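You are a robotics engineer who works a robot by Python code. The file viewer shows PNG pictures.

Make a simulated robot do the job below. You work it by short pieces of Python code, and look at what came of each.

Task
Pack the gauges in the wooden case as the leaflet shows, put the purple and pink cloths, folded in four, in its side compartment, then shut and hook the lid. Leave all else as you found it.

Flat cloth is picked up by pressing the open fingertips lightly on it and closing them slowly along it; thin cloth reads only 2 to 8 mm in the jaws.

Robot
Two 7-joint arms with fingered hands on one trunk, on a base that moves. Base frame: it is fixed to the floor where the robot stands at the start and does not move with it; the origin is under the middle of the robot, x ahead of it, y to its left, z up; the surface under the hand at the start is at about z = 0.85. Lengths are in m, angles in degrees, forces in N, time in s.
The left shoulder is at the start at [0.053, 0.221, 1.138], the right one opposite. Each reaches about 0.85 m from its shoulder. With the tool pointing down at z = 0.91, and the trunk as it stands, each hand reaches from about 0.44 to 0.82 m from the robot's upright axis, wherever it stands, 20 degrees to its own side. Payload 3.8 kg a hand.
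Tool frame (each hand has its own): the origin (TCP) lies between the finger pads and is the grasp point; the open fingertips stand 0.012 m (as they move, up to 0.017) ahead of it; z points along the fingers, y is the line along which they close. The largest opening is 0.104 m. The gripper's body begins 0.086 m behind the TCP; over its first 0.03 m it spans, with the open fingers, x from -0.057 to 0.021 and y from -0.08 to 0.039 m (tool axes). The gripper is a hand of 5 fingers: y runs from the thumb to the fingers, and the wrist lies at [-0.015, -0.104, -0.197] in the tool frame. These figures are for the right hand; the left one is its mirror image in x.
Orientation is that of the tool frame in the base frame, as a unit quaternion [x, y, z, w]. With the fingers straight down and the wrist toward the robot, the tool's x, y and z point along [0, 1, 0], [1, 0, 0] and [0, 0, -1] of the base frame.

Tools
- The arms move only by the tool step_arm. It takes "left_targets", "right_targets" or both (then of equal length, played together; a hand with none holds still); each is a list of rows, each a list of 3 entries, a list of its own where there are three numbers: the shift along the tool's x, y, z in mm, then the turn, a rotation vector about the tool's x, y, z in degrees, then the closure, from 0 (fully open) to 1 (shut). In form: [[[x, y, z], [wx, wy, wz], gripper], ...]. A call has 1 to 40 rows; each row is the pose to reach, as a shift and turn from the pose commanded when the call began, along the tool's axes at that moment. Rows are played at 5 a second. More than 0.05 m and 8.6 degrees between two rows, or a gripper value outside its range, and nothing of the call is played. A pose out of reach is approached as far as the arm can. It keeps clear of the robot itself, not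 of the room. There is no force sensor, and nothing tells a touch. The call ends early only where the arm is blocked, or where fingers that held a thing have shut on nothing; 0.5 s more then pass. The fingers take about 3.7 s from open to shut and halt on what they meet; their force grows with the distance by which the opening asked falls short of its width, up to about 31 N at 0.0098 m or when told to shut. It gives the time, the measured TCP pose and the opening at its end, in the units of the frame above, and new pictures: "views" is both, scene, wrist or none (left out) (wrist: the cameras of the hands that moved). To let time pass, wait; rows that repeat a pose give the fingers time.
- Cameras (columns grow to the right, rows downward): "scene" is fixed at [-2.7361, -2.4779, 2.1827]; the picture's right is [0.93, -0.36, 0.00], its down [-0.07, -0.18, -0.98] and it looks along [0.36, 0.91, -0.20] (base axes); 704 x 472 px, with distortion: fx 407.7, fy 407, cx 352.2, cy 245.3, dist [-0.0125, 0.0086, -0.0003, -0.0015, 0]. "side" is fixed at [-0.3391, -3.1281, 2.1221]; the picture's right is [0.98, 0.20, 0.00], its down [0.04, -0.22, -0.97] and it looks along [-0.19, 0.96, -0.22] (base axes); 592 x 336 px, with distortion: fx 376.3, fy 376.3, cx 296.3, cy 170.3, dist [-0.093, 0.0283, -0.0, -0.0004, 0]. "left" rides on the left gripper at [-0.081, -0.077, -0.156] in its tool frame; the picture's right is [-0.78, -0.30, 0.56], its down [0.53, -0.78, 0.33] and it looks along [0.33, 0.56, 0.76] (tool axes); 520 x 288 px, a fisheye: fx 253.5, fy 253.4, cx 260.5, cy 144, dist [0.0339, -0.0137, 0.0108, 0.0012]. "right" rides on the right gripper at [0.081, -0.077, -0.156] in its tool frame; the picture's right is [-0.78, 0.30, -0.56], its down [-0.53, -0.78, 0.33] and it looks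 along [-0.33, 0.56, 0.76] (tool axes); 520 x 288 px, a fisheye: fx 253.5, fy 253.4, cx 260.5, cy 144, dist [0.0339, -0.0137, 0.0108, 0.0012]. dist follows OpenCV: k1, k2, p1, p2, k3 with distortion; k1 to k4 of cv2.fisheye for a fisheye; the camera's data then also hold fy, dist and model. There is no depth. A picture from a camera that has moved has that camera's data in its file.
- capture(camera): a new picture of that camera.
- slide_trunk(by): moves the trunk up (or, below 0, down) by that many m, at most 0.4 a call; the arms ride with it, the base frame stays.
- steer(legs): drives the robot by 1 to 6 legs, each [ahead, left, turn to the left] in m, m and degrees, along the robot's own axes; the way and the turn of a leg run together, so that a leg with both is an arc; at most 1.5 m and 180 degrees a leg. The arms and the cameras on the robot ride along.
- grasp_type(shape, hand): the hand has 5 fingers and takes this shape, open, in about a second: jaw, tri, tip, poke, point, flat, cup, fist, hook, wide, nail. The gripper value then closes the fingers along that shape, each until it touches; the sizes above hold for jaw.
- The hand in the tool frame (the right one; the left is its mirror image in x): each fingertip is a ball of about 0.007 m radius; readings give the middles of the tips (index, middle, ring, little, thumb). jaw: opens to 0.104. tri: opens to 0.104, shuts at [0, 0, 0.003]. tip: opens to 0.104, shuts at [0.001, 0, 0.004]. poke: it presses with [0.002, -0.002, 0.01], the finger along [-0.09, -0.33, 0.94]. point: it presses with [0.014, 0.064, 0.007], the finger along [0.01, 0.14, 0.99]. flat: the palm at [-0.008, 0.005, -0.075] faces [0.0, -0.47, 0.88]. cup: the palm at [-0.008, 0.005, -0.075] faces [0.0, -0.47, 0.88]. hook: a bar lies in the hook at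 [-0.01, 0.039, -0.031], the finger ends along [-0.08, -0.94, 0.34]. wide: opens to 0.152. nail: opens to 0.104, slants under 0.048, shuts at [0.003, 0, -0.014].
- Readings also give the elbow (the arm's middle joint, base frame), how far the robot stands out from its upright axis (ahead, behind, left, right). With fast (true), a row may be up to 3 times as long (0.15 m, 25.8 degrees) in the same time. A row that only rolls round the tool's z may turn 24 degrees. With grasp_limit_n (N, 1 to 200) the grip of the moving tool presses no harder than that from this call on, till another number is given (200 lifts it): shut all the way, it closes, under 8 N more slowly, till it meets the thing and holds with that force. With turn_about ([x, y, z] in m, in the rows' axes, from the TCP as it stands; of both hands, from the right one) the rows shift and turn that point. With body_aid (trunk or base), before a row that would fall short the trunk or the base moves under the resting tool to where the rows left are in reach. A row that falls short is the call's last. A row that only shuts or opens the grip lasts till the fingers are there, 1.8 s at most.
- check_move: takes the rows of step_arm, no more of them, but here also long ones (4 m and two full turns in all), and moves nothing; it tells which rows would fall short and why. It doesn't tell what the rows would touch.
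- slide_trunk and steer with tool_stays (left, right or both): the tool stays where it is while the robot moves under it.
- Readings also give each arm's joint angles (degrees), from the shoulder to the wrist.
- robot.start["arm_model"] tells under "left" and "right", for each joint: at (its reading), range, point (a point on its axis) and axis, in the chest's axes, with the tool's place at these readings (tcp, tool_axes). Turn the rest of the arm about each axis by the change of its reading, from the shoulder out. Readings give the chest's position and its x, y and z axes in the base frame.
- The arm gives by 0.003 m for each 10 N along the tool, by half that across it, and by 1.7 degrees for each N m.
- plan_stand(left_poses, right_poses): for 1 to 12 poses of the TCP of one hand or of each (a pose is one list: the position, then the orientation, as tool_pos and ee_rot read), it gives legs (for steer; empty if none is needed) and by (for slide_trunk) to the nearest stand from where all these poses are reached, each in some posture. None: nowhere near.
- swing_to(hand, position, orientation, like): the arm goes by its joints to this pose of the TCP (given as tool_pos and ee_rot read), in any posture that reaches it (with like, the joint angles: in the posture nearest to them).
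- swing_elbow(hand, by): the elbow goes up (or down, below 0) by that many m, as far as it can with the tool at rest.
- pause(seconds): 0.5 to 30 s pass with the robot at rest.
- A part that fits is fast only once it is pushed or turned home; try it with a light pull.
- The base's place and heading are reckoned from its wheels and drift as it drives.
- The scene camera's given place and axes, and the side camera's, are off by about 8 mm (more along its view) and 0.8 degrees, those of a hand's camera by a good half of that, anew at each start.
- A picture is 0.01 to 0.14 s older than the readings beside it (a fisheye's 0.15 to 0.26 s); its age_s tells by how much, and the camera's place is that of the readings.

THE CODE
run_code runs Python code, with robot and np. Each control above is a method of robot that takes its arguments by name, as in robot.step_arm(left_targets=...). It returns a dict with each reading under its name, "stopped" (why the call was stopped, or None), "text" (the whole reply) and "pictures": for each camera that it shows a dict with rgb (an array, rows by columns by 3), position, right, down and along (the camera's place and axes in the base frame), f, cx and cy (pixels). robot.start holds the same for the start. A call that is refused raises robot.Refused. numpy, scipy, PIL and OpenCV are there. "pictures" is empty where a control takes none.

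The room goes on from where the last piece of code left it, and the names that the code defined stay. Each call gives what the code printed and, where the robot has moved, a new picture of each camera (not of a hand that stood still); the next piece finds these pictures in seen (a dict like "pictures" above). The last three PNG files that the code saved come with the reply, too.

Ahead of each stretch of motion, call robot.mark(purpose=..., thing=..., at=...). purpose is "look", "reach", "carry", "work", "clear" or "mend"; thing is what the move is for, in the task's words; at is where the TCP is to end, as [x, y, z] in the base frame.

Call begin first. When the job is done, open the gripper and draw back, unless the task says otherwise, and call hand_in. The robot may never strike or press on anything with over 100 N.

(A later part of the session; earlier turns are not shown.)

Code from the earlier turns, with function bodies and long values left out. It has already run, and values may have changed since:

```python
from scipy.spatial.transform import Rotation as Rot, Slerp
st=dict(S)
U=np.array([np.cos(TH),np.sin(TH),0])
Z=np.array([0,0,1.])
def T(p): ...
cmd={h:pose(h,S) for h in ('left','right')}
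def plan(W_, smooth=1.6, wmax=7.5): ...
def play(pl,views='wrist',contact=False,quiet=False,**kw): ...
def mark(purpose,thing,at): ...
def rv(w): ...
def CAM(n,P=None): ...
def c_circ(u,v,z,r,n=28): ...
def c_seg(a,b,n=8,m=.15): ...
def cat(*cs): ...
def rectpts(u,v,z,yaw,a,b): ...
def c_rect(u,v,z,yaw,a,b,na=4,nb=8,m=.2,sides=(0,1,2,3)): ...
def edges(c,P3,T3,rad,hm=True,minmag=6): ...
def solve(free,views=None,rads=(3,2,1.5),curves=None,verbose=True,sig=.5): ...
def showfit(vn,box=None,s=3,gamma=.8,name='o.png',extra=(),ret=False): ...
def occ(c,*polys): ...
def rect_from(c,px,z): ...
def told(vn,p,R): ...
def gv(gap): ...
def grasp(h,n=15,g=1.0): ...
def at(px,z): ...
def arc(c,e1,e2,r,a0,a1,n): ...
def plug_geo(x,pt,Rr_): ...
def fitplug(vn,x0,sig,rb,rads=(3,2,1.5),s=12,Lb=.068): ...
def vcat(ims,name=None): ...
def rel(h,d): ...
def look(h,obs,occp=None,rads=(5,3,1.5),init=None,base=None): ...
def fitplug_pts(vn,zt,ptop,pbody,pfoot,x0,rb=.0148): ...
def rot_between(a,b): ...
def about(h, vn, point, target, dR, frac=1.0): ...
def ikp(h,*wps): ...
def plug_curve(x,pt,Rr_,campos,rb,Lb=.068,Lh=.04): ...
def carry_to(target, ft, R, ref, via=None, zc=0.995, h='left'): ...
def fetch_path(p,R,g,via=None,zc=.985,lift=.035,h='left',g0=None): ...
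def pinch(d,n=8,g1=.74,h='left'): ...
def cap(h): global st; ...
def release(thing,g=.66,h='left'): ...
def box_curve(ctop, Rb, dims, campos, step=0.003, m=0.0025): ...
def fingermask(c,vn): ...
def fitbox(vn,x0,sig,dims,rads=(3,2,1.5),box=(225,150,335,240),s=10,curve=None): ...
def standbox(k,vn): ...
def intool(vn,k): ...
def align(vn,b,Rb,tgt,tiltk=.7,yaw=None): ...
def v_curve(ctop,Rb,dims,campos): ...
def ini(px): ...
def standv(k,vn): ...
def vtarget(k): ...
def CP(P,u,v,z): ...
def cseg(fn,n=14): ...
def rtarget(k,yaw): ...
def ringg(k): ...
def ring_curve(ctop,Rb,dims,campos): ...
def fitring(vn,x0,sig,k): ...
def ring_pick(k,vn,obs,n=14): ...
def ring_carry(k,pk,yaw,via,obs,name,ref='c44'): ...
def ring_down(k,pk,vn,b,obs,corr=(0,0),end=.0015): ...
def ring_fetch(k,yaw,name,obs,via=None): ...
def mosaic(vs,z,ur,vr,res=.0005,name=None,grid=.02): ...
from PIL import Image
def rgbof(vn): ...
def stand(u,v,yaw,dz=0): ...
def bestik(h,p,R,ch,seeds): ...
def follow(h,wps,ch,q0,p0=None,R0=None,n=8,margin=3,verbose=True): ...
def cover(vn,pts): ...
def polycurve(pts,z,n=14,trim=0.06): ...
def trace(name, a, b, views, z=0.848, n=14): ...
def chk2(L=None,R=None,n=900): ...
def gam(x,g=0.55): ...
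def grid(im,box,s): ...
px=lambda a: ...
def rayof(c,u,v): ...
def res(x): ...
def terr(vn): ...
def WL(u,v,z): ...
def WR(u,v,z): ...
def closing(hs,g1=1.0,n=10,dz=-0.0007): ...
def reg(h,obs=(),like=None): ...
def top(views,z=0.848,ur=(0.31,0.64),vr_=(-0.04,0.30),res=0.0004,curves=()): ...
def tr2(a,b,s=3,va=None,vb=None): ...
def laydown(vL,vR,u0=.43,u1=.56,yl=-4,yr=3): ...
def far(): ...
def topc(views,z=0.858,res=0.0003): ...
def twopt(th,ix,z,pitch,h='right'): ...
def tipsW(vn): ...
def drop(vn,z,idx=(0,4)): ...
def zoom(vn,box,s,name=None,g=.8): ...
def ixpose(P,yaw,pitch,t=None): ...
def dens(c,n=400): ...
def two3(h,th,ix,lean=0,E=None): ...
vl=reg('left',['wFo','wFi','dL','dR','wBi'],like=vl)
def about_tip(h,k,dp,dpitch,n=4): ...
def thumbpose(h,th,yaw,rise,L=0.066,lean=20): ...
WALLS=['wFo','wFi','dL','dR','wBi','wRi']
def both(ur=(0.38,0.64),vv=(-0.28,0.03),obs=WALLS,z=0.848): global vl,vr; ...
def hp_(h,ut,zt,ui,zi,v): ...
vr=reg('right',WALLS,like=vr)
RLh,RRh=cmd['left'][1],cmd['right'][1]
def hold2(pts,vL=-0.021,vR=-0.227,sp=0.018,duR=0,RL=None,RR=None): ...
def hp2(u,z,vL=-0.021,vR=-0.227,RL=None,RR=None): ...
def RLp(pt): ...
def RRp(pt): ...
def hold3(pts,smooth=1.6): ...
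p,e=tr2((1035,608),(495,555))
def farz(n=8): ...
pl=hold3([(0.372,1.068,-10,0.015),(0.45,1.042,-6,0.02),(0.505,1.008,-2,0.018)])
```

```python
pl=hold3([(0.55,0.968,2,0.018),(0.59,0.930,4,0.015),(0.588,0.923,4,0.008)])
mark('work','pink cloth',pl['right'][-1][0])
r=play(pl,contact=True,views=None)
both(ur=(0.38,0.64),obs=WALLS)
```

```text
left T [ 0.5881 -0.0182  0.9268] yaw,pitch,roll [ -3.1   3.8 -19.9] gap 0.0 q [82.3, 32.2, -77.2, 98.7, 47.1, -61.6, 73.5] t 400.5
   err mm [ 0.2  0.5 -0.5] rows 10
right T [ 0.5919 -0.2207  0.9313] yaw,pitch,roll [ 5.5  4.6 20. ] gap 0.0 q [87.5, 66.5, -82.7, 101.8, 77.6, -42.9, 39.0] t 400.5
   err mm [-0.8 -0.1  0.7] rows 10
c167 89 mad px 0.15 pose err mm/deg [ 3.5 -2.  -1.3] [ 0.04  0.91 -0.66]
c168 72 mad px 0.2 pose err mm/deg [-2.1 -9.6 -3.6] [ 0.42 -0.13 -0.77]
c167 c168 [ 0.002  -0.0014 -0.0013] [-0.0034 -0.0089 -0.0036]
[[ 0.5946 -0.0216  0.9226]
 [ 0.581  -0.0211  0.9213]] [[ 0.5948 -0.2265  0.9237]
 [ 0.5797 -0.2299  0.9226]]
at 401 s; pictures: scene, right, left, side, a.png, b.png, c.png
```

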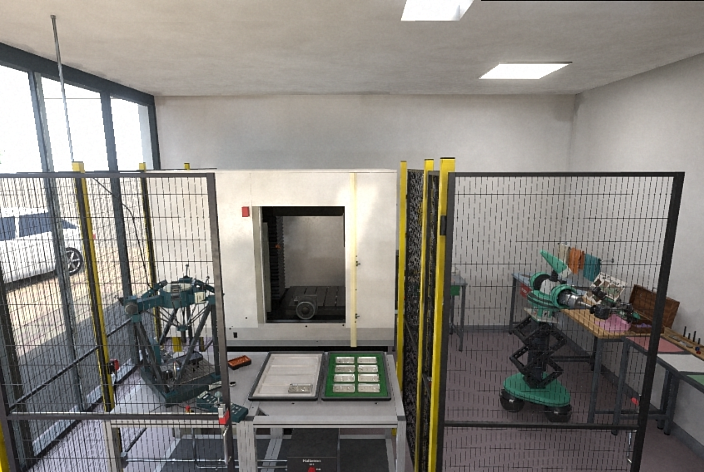

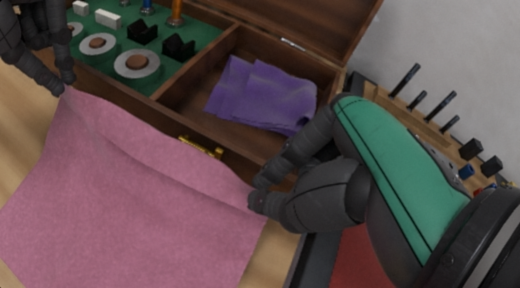

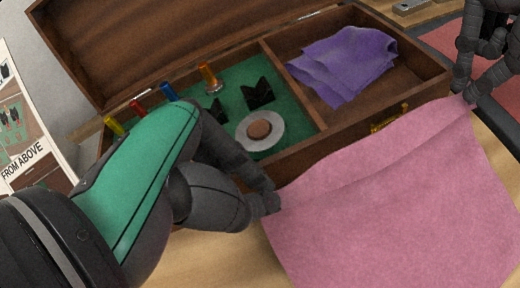

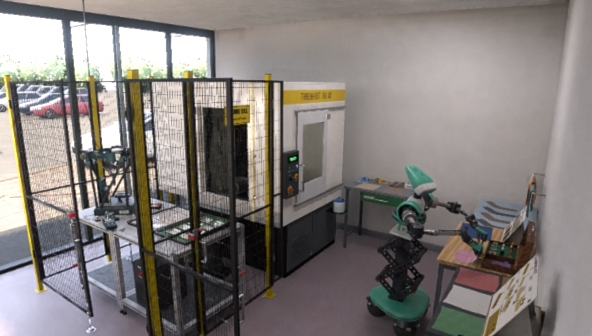

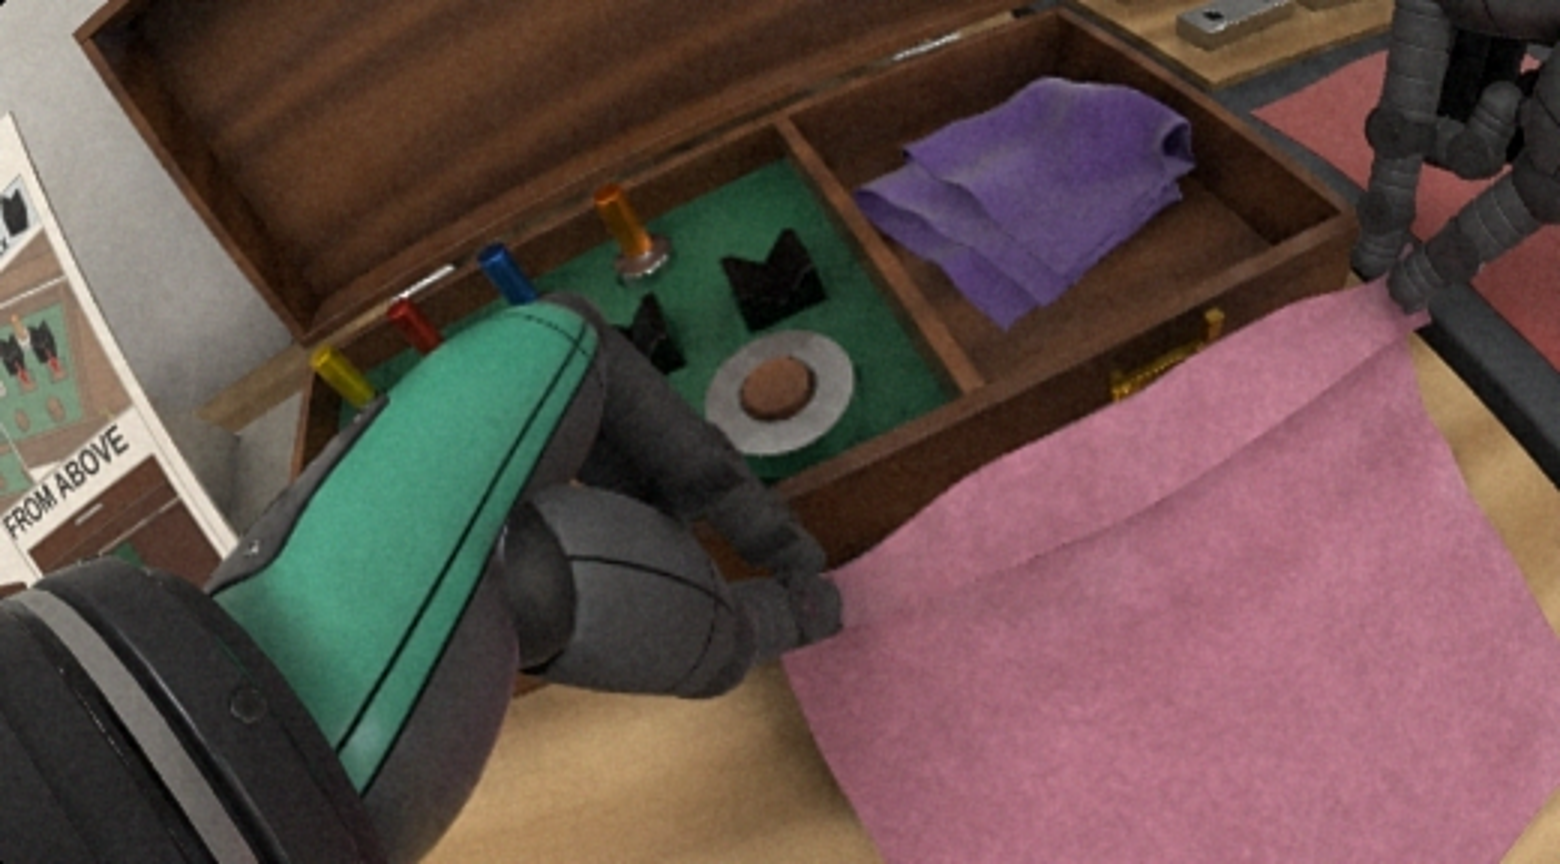

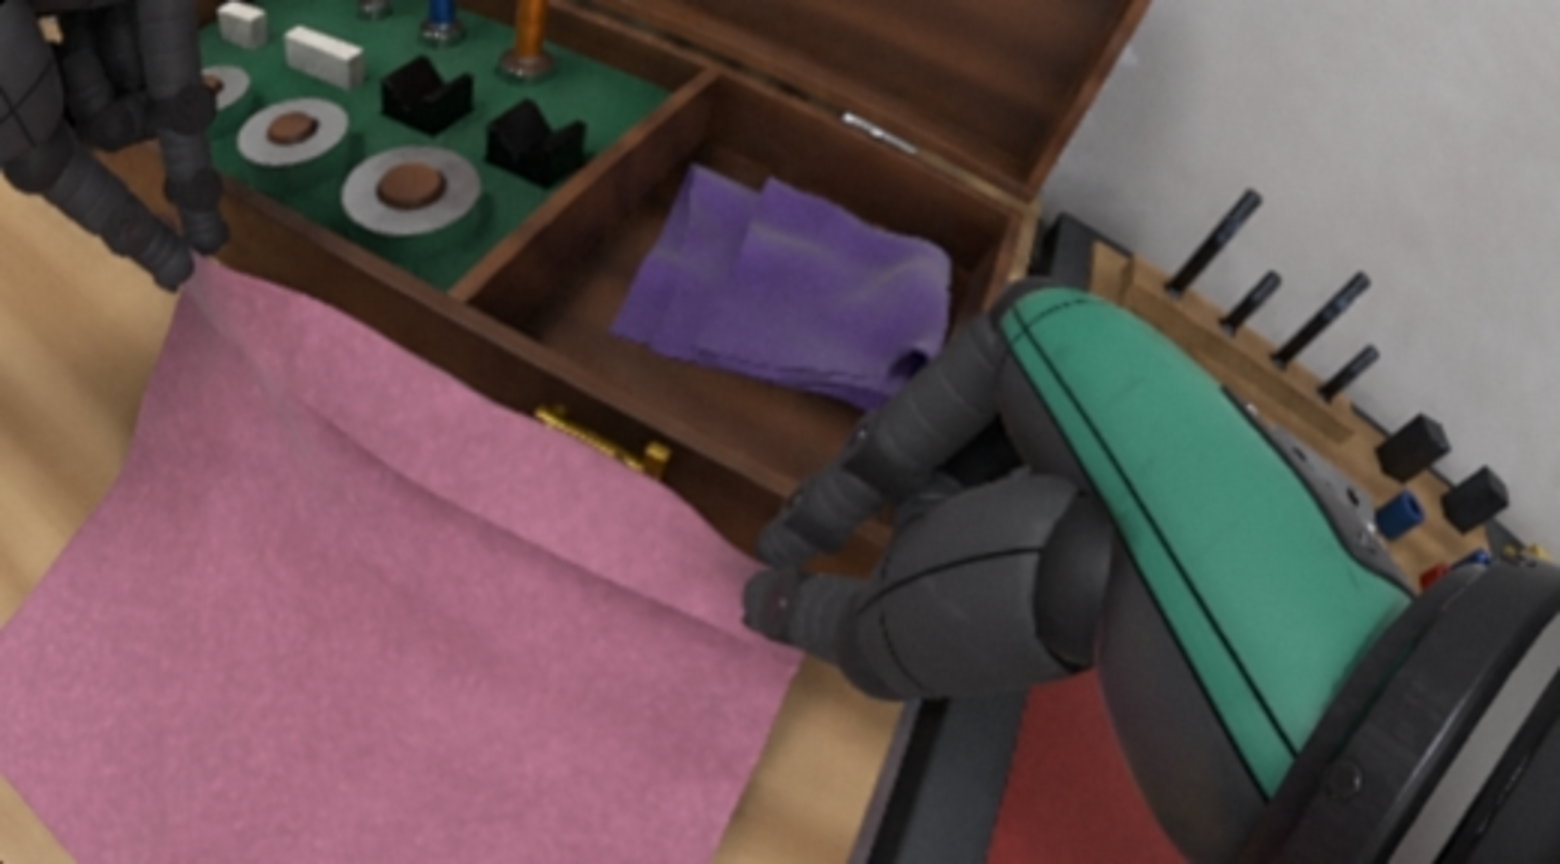

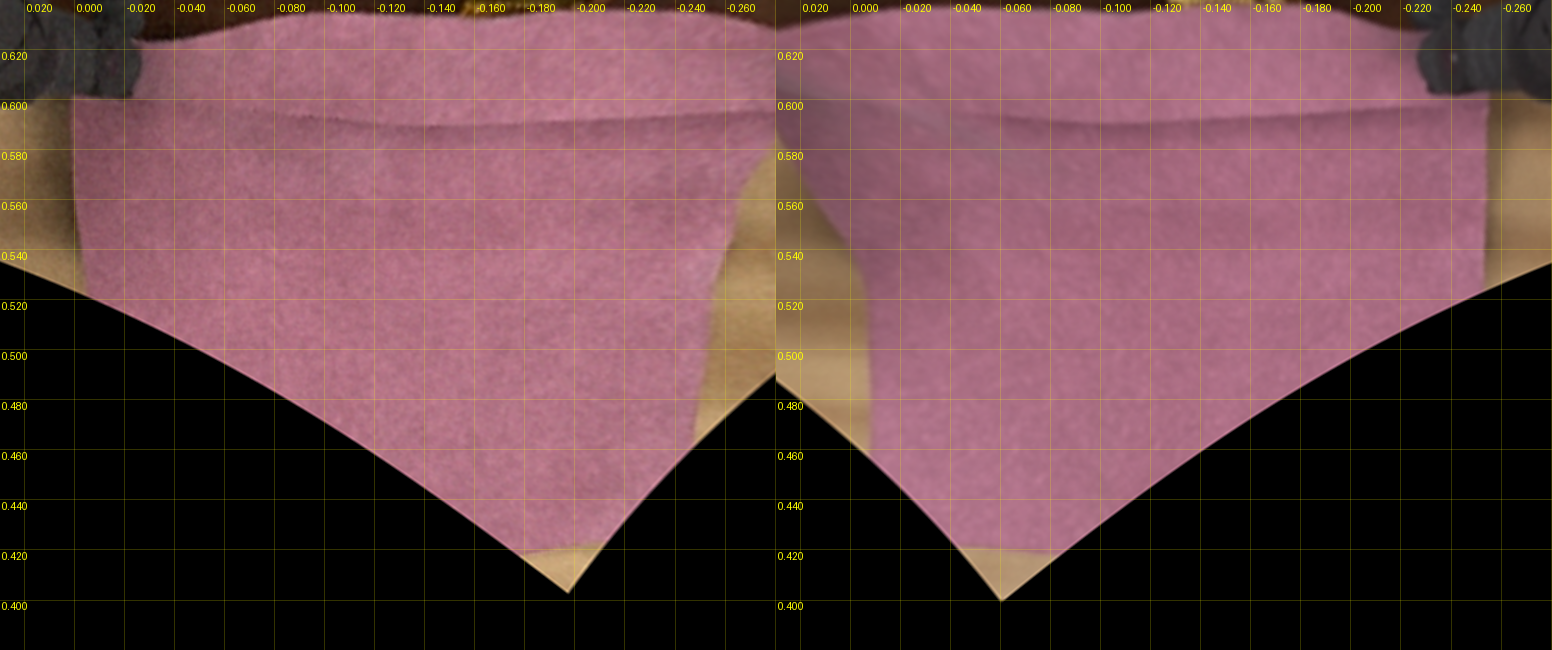

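```python
print(st['left_fingertips'],st['right_fingertips'])
VPUR3=(vl,vr)
EL=np.array([0.0012,-0.0005,-0.001]);ER=np.array([-0.004,-0.0075,-0.004])
vv=(-0.022,-0.226)
pts=[(0.56,0.921,2,0.012,vv)]+[(0.5465-rr*np.sin(np.radians(a)),0.849+rr*np.cos(np.radians(a)),pt,0.012,vv) for a,rr,pt in [(10,.073,-2),(35,.075,-6),(58,.077,-10),(78,.079,-12)]]
pl=hold3(pts)
for h in pl: print([T(pl[h][-1][0]+pl[h][-1][1]@np.array(t))[2] for t in st[h+'_fingertips']])
chk2(L=[x[:2] for x in pl['left']],R=[x[:2] for x in pl['right']],n=400)
mark('work','pink cloth',pl['right'][-1][0])
r=play(pl,contact=True,views=None)
both(ur=(0.38,0.64),obs=WALLS)
```

```text
[[-0.0006, 0.0045, 0.0035], [0.0087, -0.0013, -0.0594], [0.0254, -0.0043, -0.066], [0.0371, -0.0059, -0.07], [-0.0008, -0.0091, 0.0042]] [[0.0008, 0.0062, 0.0052], [-0.0084, -0.0027, -0.0581], [-0.0251, -0.0049, -0.0648], [-0.0372, -0.0048, -0.0698], [-0.0011, -0.0092, 0.0043]]
[np.float64(0.8656448578327035), np.float64(0.921455534465149), np.float64(0.9223868443482509), np.float64(0.9223699527996027), np.float64(0.8676461324564574)]
[np.float64(0.8668655850734888), np.float64(0.9236894444578371), np.float64(0.9245561644120885), np.float64(0.9250073496308203), np.float64(0.8698715094241644)]
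every row is in reach
--
left T [ 0.4699 -0.0206  0.8694] yaw,pitch,roll [ -8.6 -11.  -20.4] gap 0.0 q [76.2, 37.5, -78.8, 112.0, 55.2, -67.2, 75.1] t 403.8
   err mm [ 0.4 -0.1 -0.1] rows 14
right T [ 0.4737 -0.2195  0.8721] yaw,pitch,roll [ 10.6 -10.6  20.3] gap 0.0 q [81.8, 75.8, -84.0, 115.2, 83.4, -50.3, 36.9] t 403.8
   err mm [-1.  -0.1 -0.4] rows 14
c169 37 mad px 0.18 pose err mm/deg [ 5.1 -2.1 -0.6] [ 0.17  1.04 -0.78]
c170 20 mad px 0.21 pose err mm/deg [-2.2 -8.4 -4.3] [ 0.44 -0.1  -0.75]
c169 c170 [ 0.0035 -0.0015 -0.0006] [-0.0035 -0.0078 -0.0043]
[[ 0.4768 -0.0245  0.8648]
 [ 0.4635 -0.0227  0.8671]] [[ 0.4749 -0.2239  0.8622]
 [ 0.4621 -0.2284  0.8653]]
at 404 s; pictures: scene, right, left, side, a.png, b.png, c.png
```

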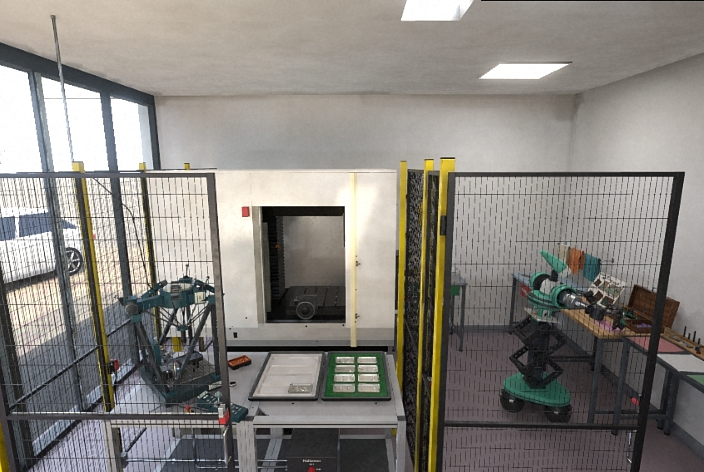

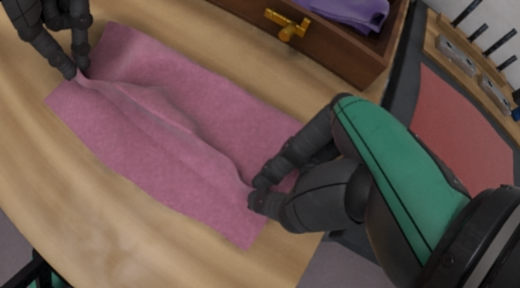

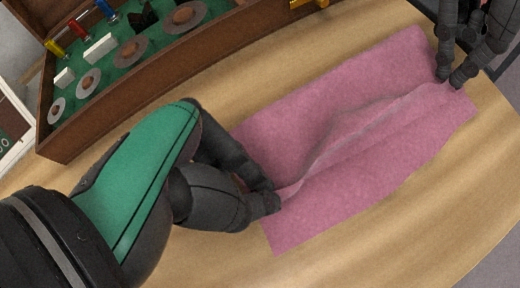

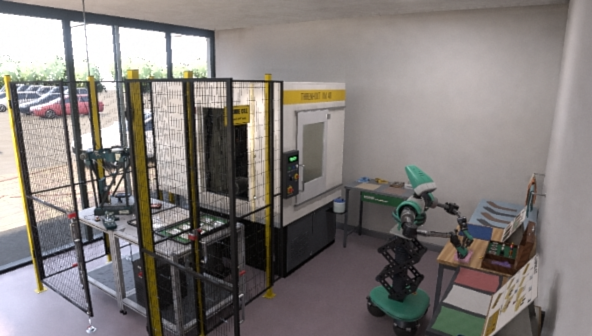

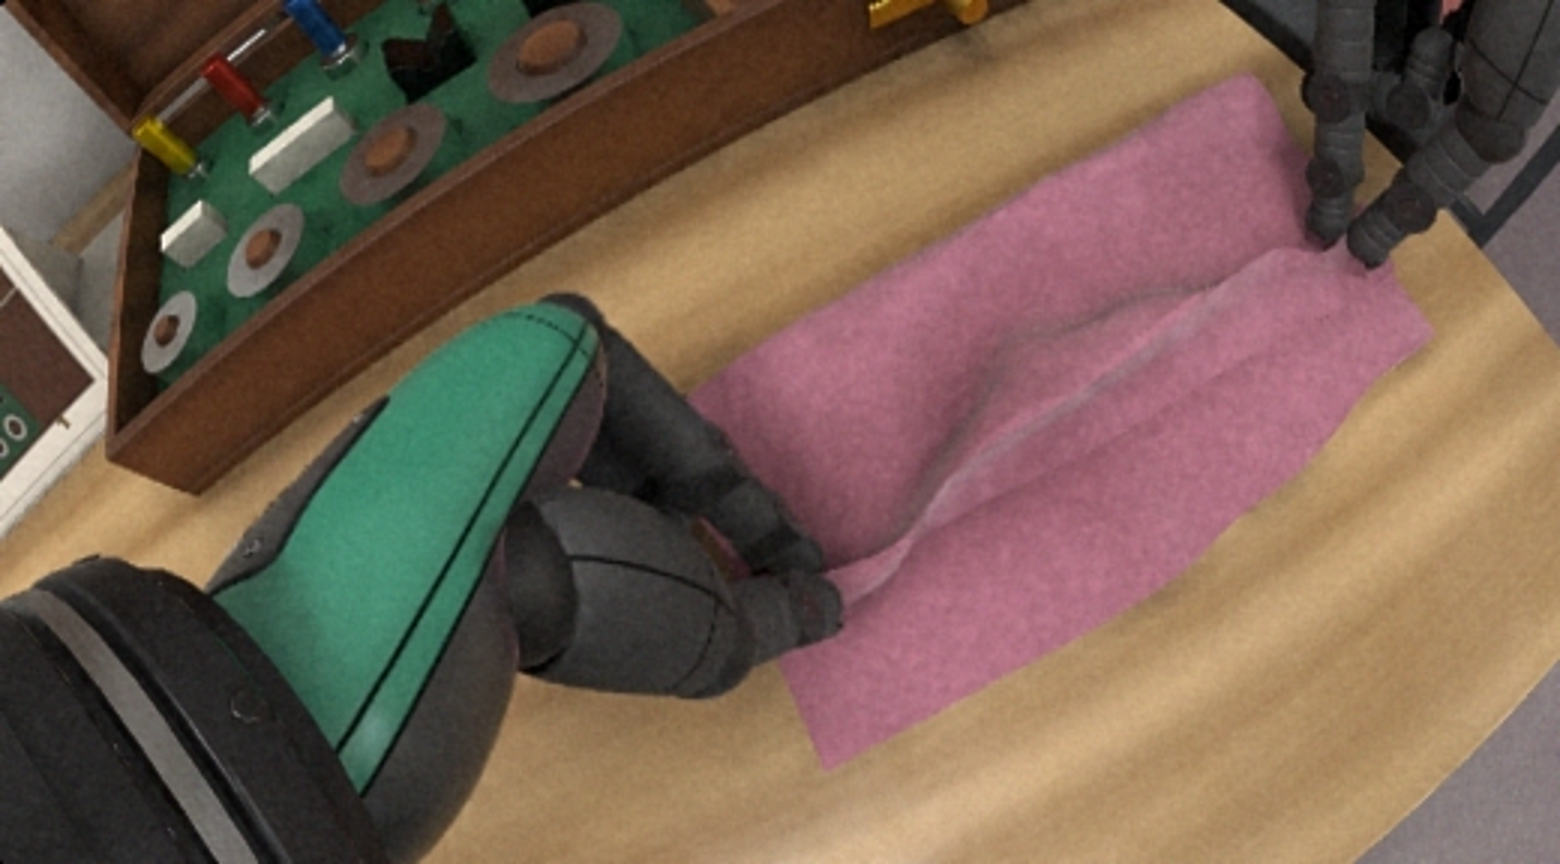

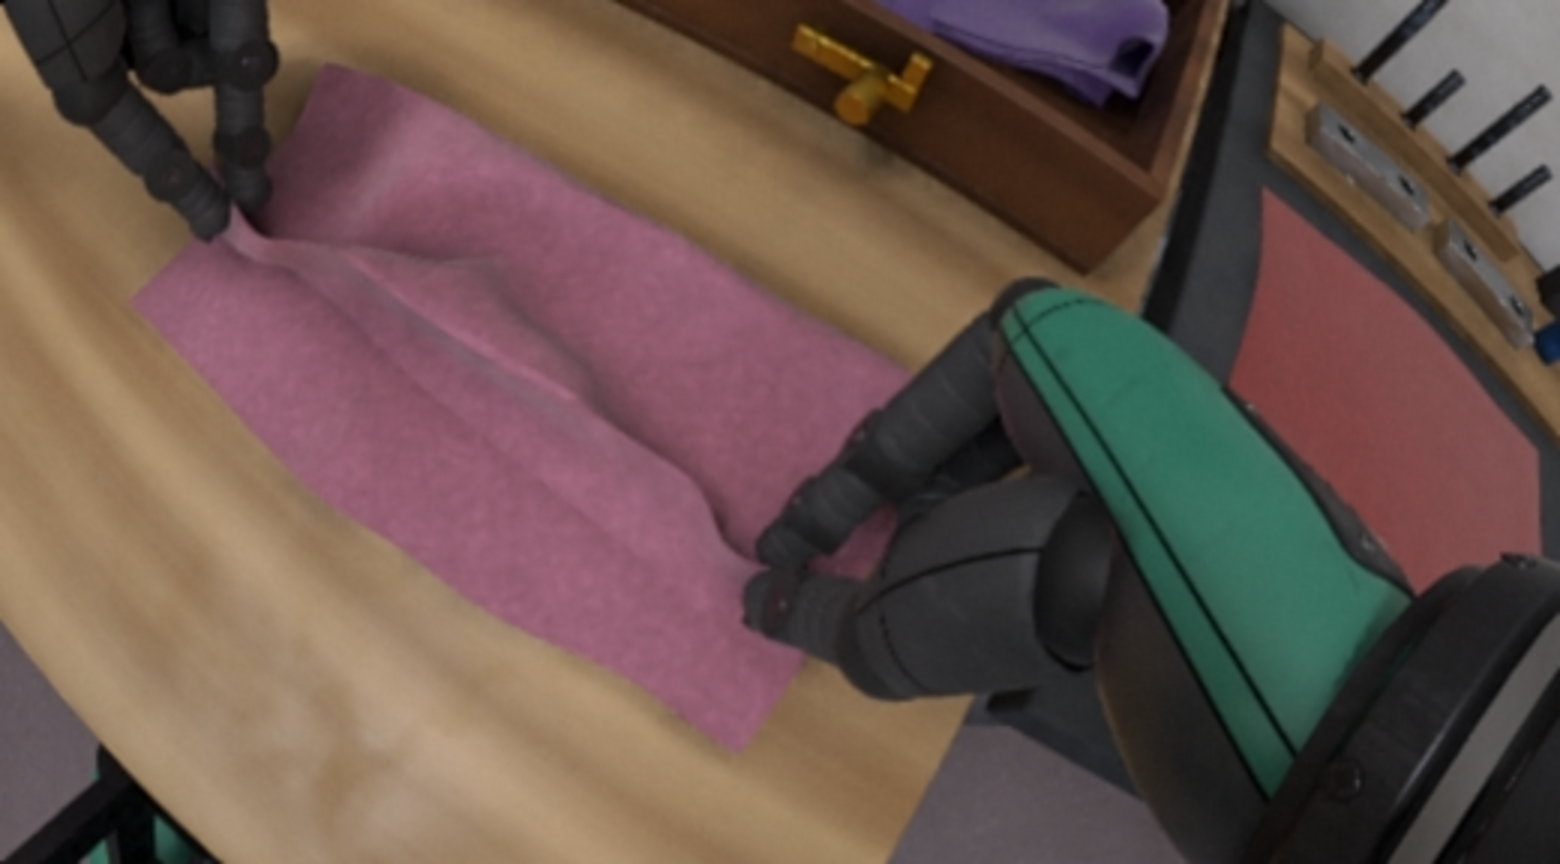

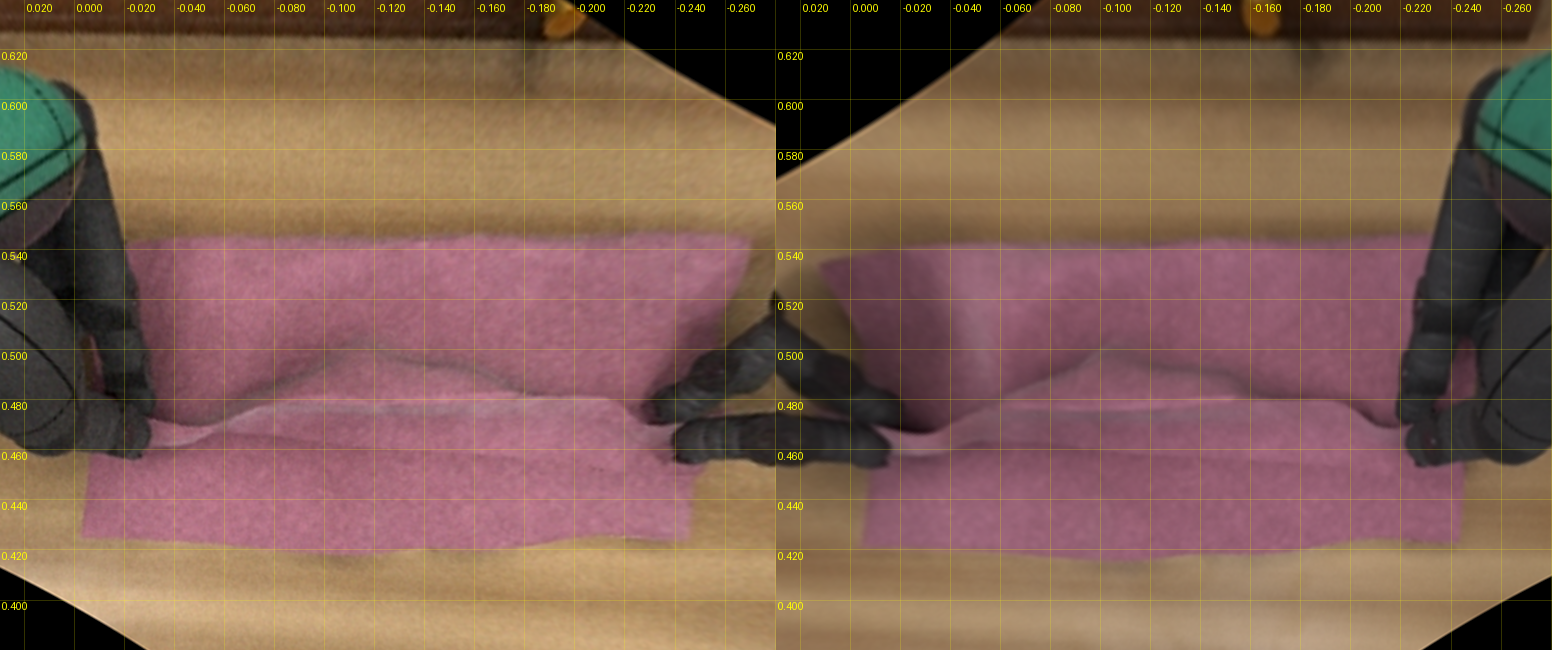

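```python
def hq(h,ut,zt,ui,zi,v,dv=0.0):
    s=1 if h=='right' else -1
    return two3(h,(ut,v,zt),(ui,v+s*dv*(ui-ut),zi),20*s)
pl={'left':[],'right':[]}
for h,v in (('left',-0.0235),('right',-0.227)):
    p0,R0=cmd[h]
    pl[h]+=[(p0+U*0.004-Z*0.003,R0,1.0),(p0+U*0.008-Z*0.0065,R0,1.0)]
    for s in np.linspace(0,1,9)[1:]:
        L=0.016+0.044*s;pt=np.radians(-11+8*s)
        pl[h].append(hq(h,0.484-L*np.cos(pt),0.8562-L*np.sin(pt),0.484,0.8562,v,0.15-0.08*s))
for h in pl: print([np.round(T(x[0]),3) for x in pl[h][1:4]],[round(x[2],2) for x in pl[h]],np.degrees(Rot.from_matrix(pl[h][1][1].T@pl[h][2][1]).magnitude()))
mark('clear','pink cloth',pl['right'][-1][0])
r=play(pl,contact=True,views=None)
both(ur=(0.38,0.64),obs=WALLS)
```

```text
[array([ 0.478, -0.02 ,  0.863]), array([ 0.473, -0.023,  0.862]), array([ 0.471, -0.024,  0.862])] [1.0, 1.0, 0.93, 0.88, 0.82, 0.77, 0.71, 0.66, 0.61, 0.55] 3.8839862893703483
[array([ 0.483, -0.219,  0.866]), array([ 0.479, -0.219,  0.865]), array([ 0.476, -0.219,  0.865])] [1.0, 1.0, 0.93, 0.88, 0.82, 0.77, 0.71, 0.66, 0.61, 0.55] 4.392491282632777
left T [ 0.4538 -0.0243  0.8623] yaw,pitch,roll [ -3.6  -2.3 -19.9] gap 0.0459 q [73.4, 39.0, -82.1, 121.0, 37.5, -69.0, 88.8] t 406.3
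   err mm [ 0.1 -0.3  0.3] rows 10
right T [ 0.4578 -0.2182  0.8648] yaw,pitch,roll [ 4.4 -1.8 20.2] gap 0.0459 q [77.4, 83.2, -85.4, 126.0, 64.2, -40.3, 54.2] t 406.3
   err mm [-1.1  0.3 -0.2] rows 10
c171 39 mad px 0.19 pose err mm/deg [ 5.6 -1.5 -1.1] [ 0.35  1.23 -0.83]
c172 21 mad px 0.19 pose err mm/deg [-2.  -7.4 -4.4] [ 0.45 -0.08 -0.72]
c171 c172 [ 0.0041 -0.0009 -0.0011] [-0.0033 -0.0069 -0.0044]
[[ 0.4874 -0.0284  0.8556]
 [ 0.4263 -0.023   0.8609]] [[ 0.4844 -0.2215  0.8557]
 [ 0.4232 -0.2263  0.8589]]
at 406 s; pictures: scene, right, left, side, a.png, b.png, c.png
```

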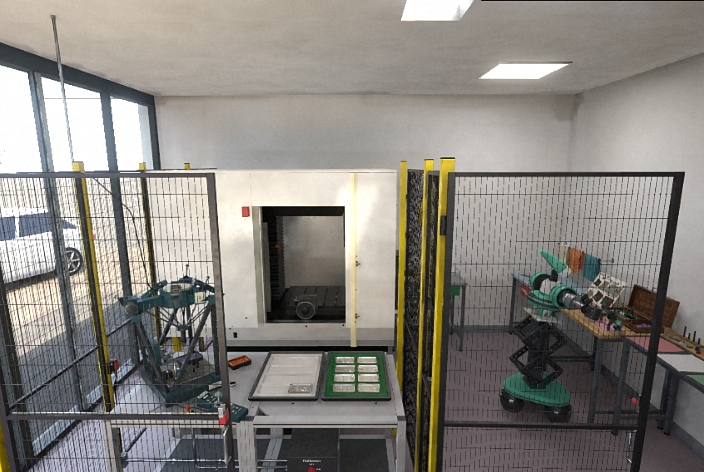

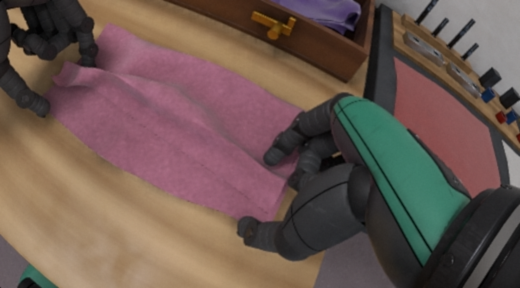

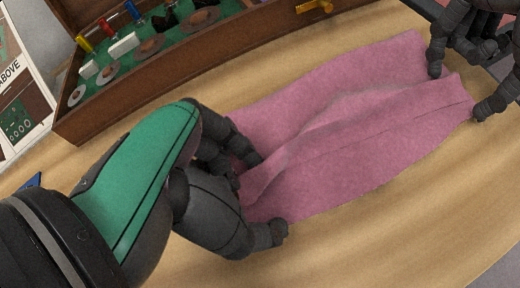

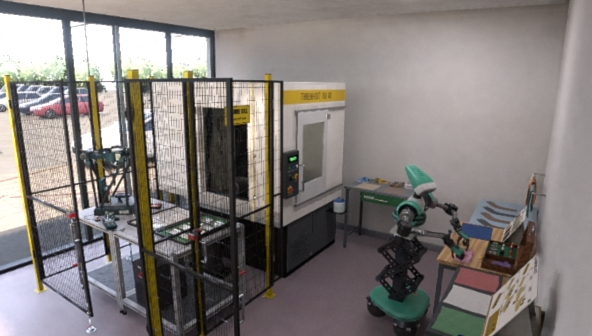

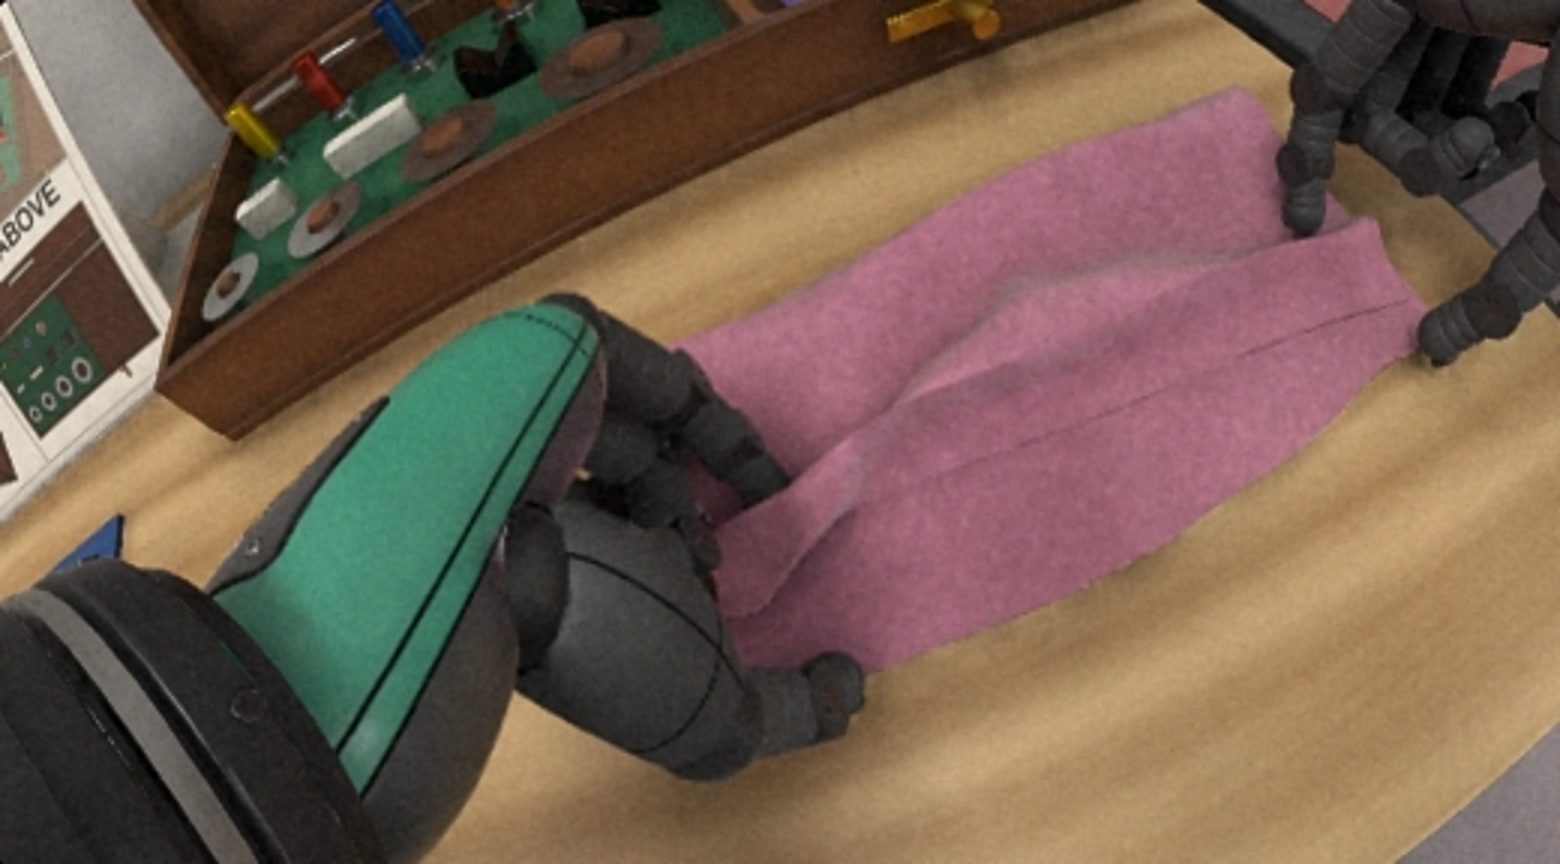

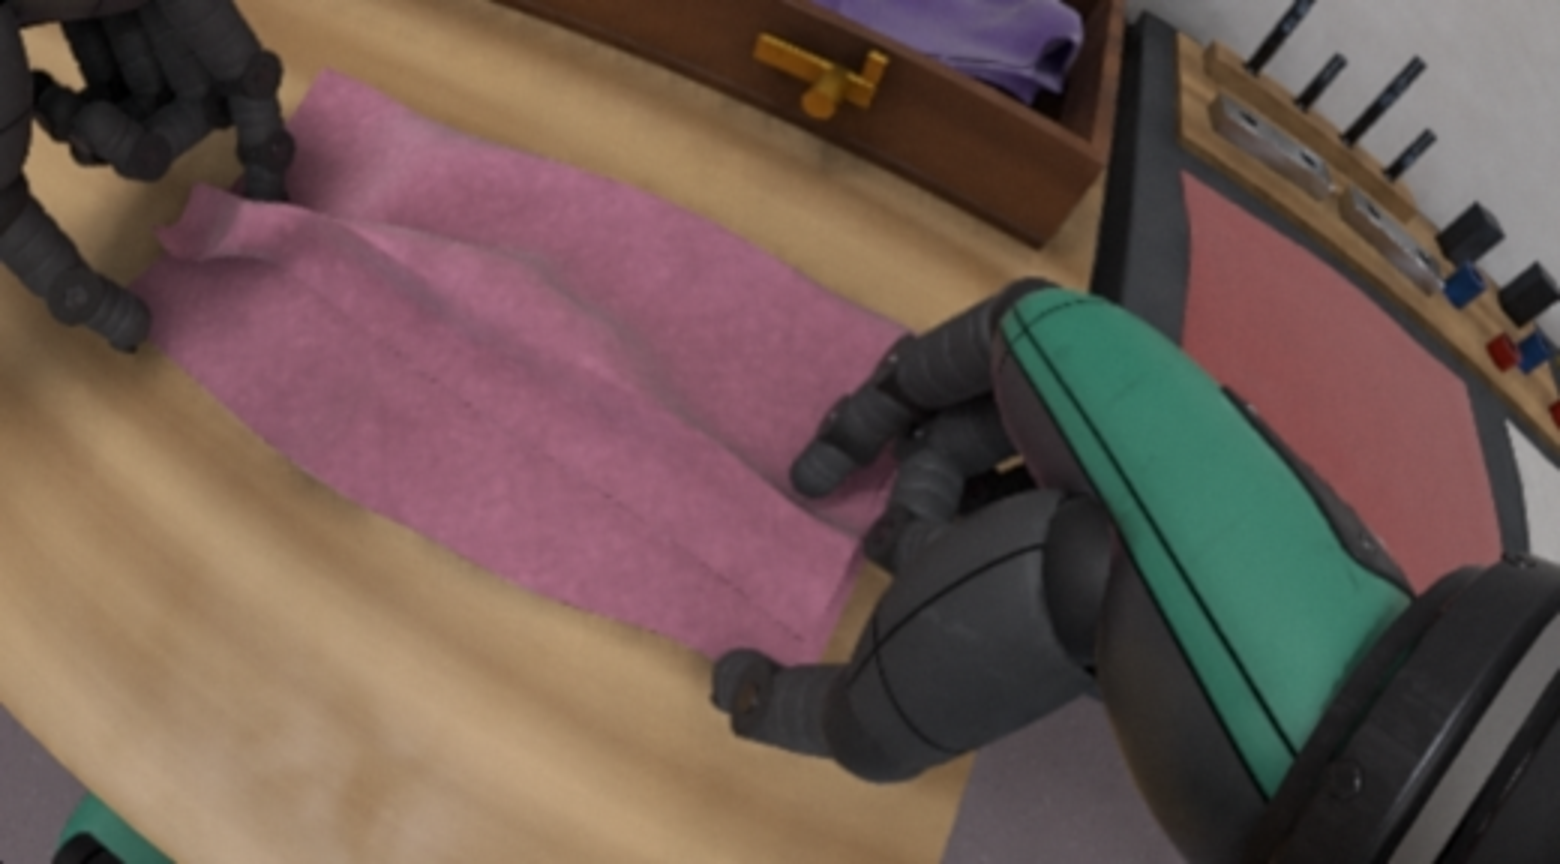

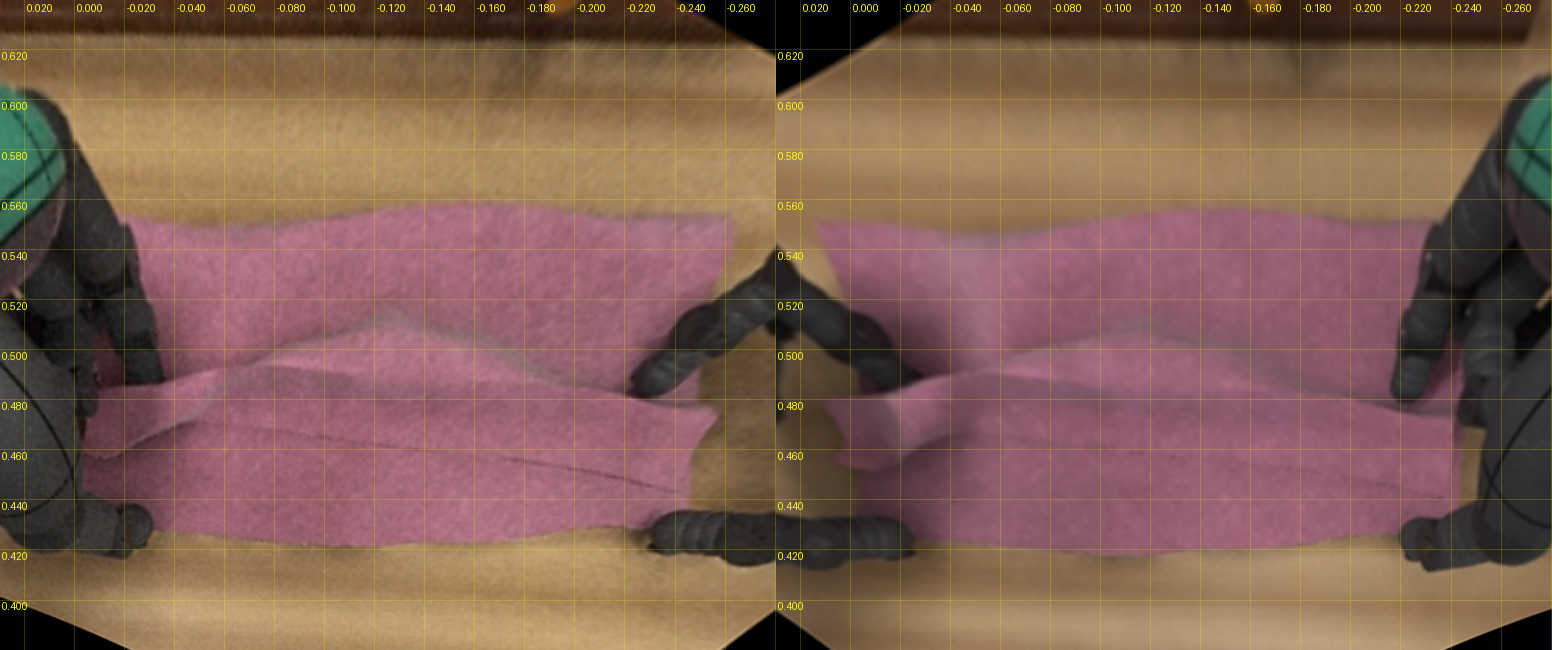

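```python
for a,b in [((1020,280),(530,255)),((855,440),(325,213)),((1372,218),(858,545)),((1410,302),(805,643)),((1238,88),(915,335))]:
    p,e=tr2(a,b);print(T(p),np.round(e,1).ravel())
EL=np.array([0.002,-0.001,-0.001]);ER=np.array([-0.0035,-0.007,-0.0044])
def ixp(h,u,v,z,pt=-14,L=0.06,lean=28):
    s=1 if h=='right' else -1;a=np.radians(pt)
    return two3(h,(u-L*np.cos(a),v-s*0.006,z-L*np.sin(a)),(u,v,z),lean*s)
WL_=[ixp('left',0.487,-0.035,0.882,-8,lean=22)+(0.012,),ixp('left',0.489,-0.072,0.880)+(0.015,),ixp('left',0.487,-0.072,0.8655)+(0.007,),ixp('left',0.467,-0.070,0.8605)+(0.007,),ixp('left',0.445,-0.068,0.8585)+(0.007,)]
WR_=[ixp('right',0.484,-0.215,0.882,-8,lean=22)+(0.012,),ixp('right',0.479,-0.177,0.880)+(0.015,),ixp('right',0.477,-0.177,0.8645)+(0.007,),ixp('right',0.461,-0.178,0.8600)+(0.007,),ixp('right',0.445,-0.179,0.8585)+(0.007,)]
pl=plan({'left':WL_,'right':WR_},smooth=1.2)
chk2(L=[x[:2] for x in pl['left']],R=[x[:2] for x in pl['right']],n=600)
```

```text
[ 0.5036 -0.1211  0.862 ] [ 0.9  1.9  1.  -1.8]
[ 0.4836 -0.0562  0.8613] [-0.  -0.1 -0.   0.1]
[ 0.4667 -0.2385  0.8632] [ 0.8  1.6  1.  -1.9]
[ 0.4407 -0.2373  0.8506] [ 0.5  0.9  0.6 -1.2]
[ 0.5291 -0.2309  0.8735] [ 0.5  1.2  0.7 -1.3]
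every row is in reach
--
at 406 s; pictures: scene, side
```

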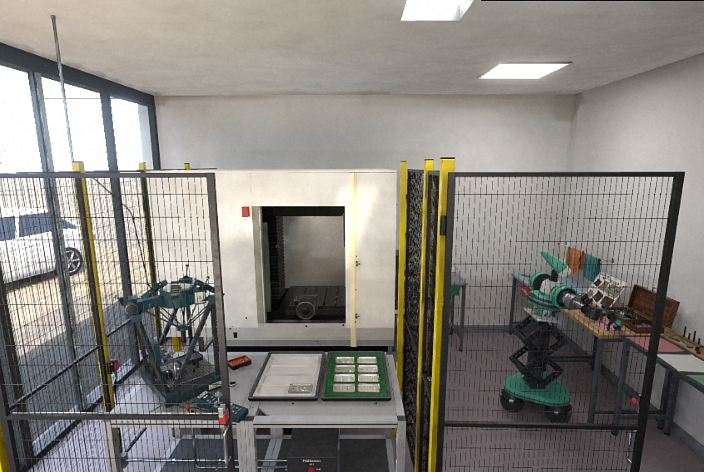

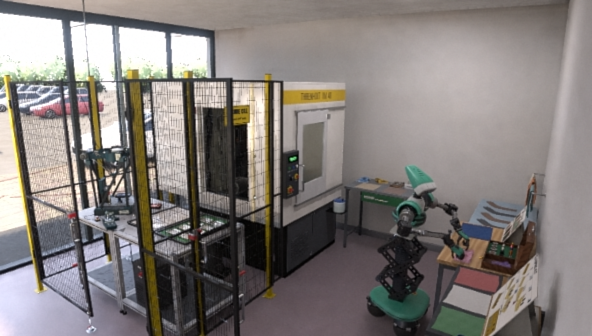

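```python
mark('work','pink cloth',pl['right'][-1][0])
r=play(pl,contact=True,views=None)
both(ur=(0.36,0.62),obs=['wFo','wFi'])
```

```text
left T [ 0.4158 -0.0622  0.8696] yaw,pitch,roll [ -5.3 -13.4 -28.6] gap 0.0463 q [71.5, 36.1, -78.7, 120.2, 48.8, -67.3, 91.0] t 409.6
   err mm [0.4 0.2 0. ] rows 15
right T [ 0.4205 -0.176   0.8729] yaw,pitch,roll [  6.  -12.7  28.8] gap 0.0461 q [80.8, 81.3, -87.1, 127.3, 79.4, -44.7, 53.3] t 409.6
   err mm [-0.4  0.5 -0.1] rows 15
c173 26 mad px 0.13 pose err mm/deg [ 6.1 -1.5 -0.5] [ 0.29  1.22 -0.8 ]
c174 5 mad px 0.18 pose err mm/deg [-2.4 -7.4 -5.1] [ 0.49 -0.03 -0.73]
c173 c174 [ 0.0046 -0.001  -0.0005] [-0.0038 -0.0069 -0.0051]
[[ 0.4482 -0.0677  0.8581]
 [ 0.3894 -0.0604  0.875 ]] [[ 0.4452 -0.1777  0.8582]
 [ 0.3858 -0.1846  0.8723]]
at 410 s; pictures: scene, right, left, side, a.png, b.png, c.png
```

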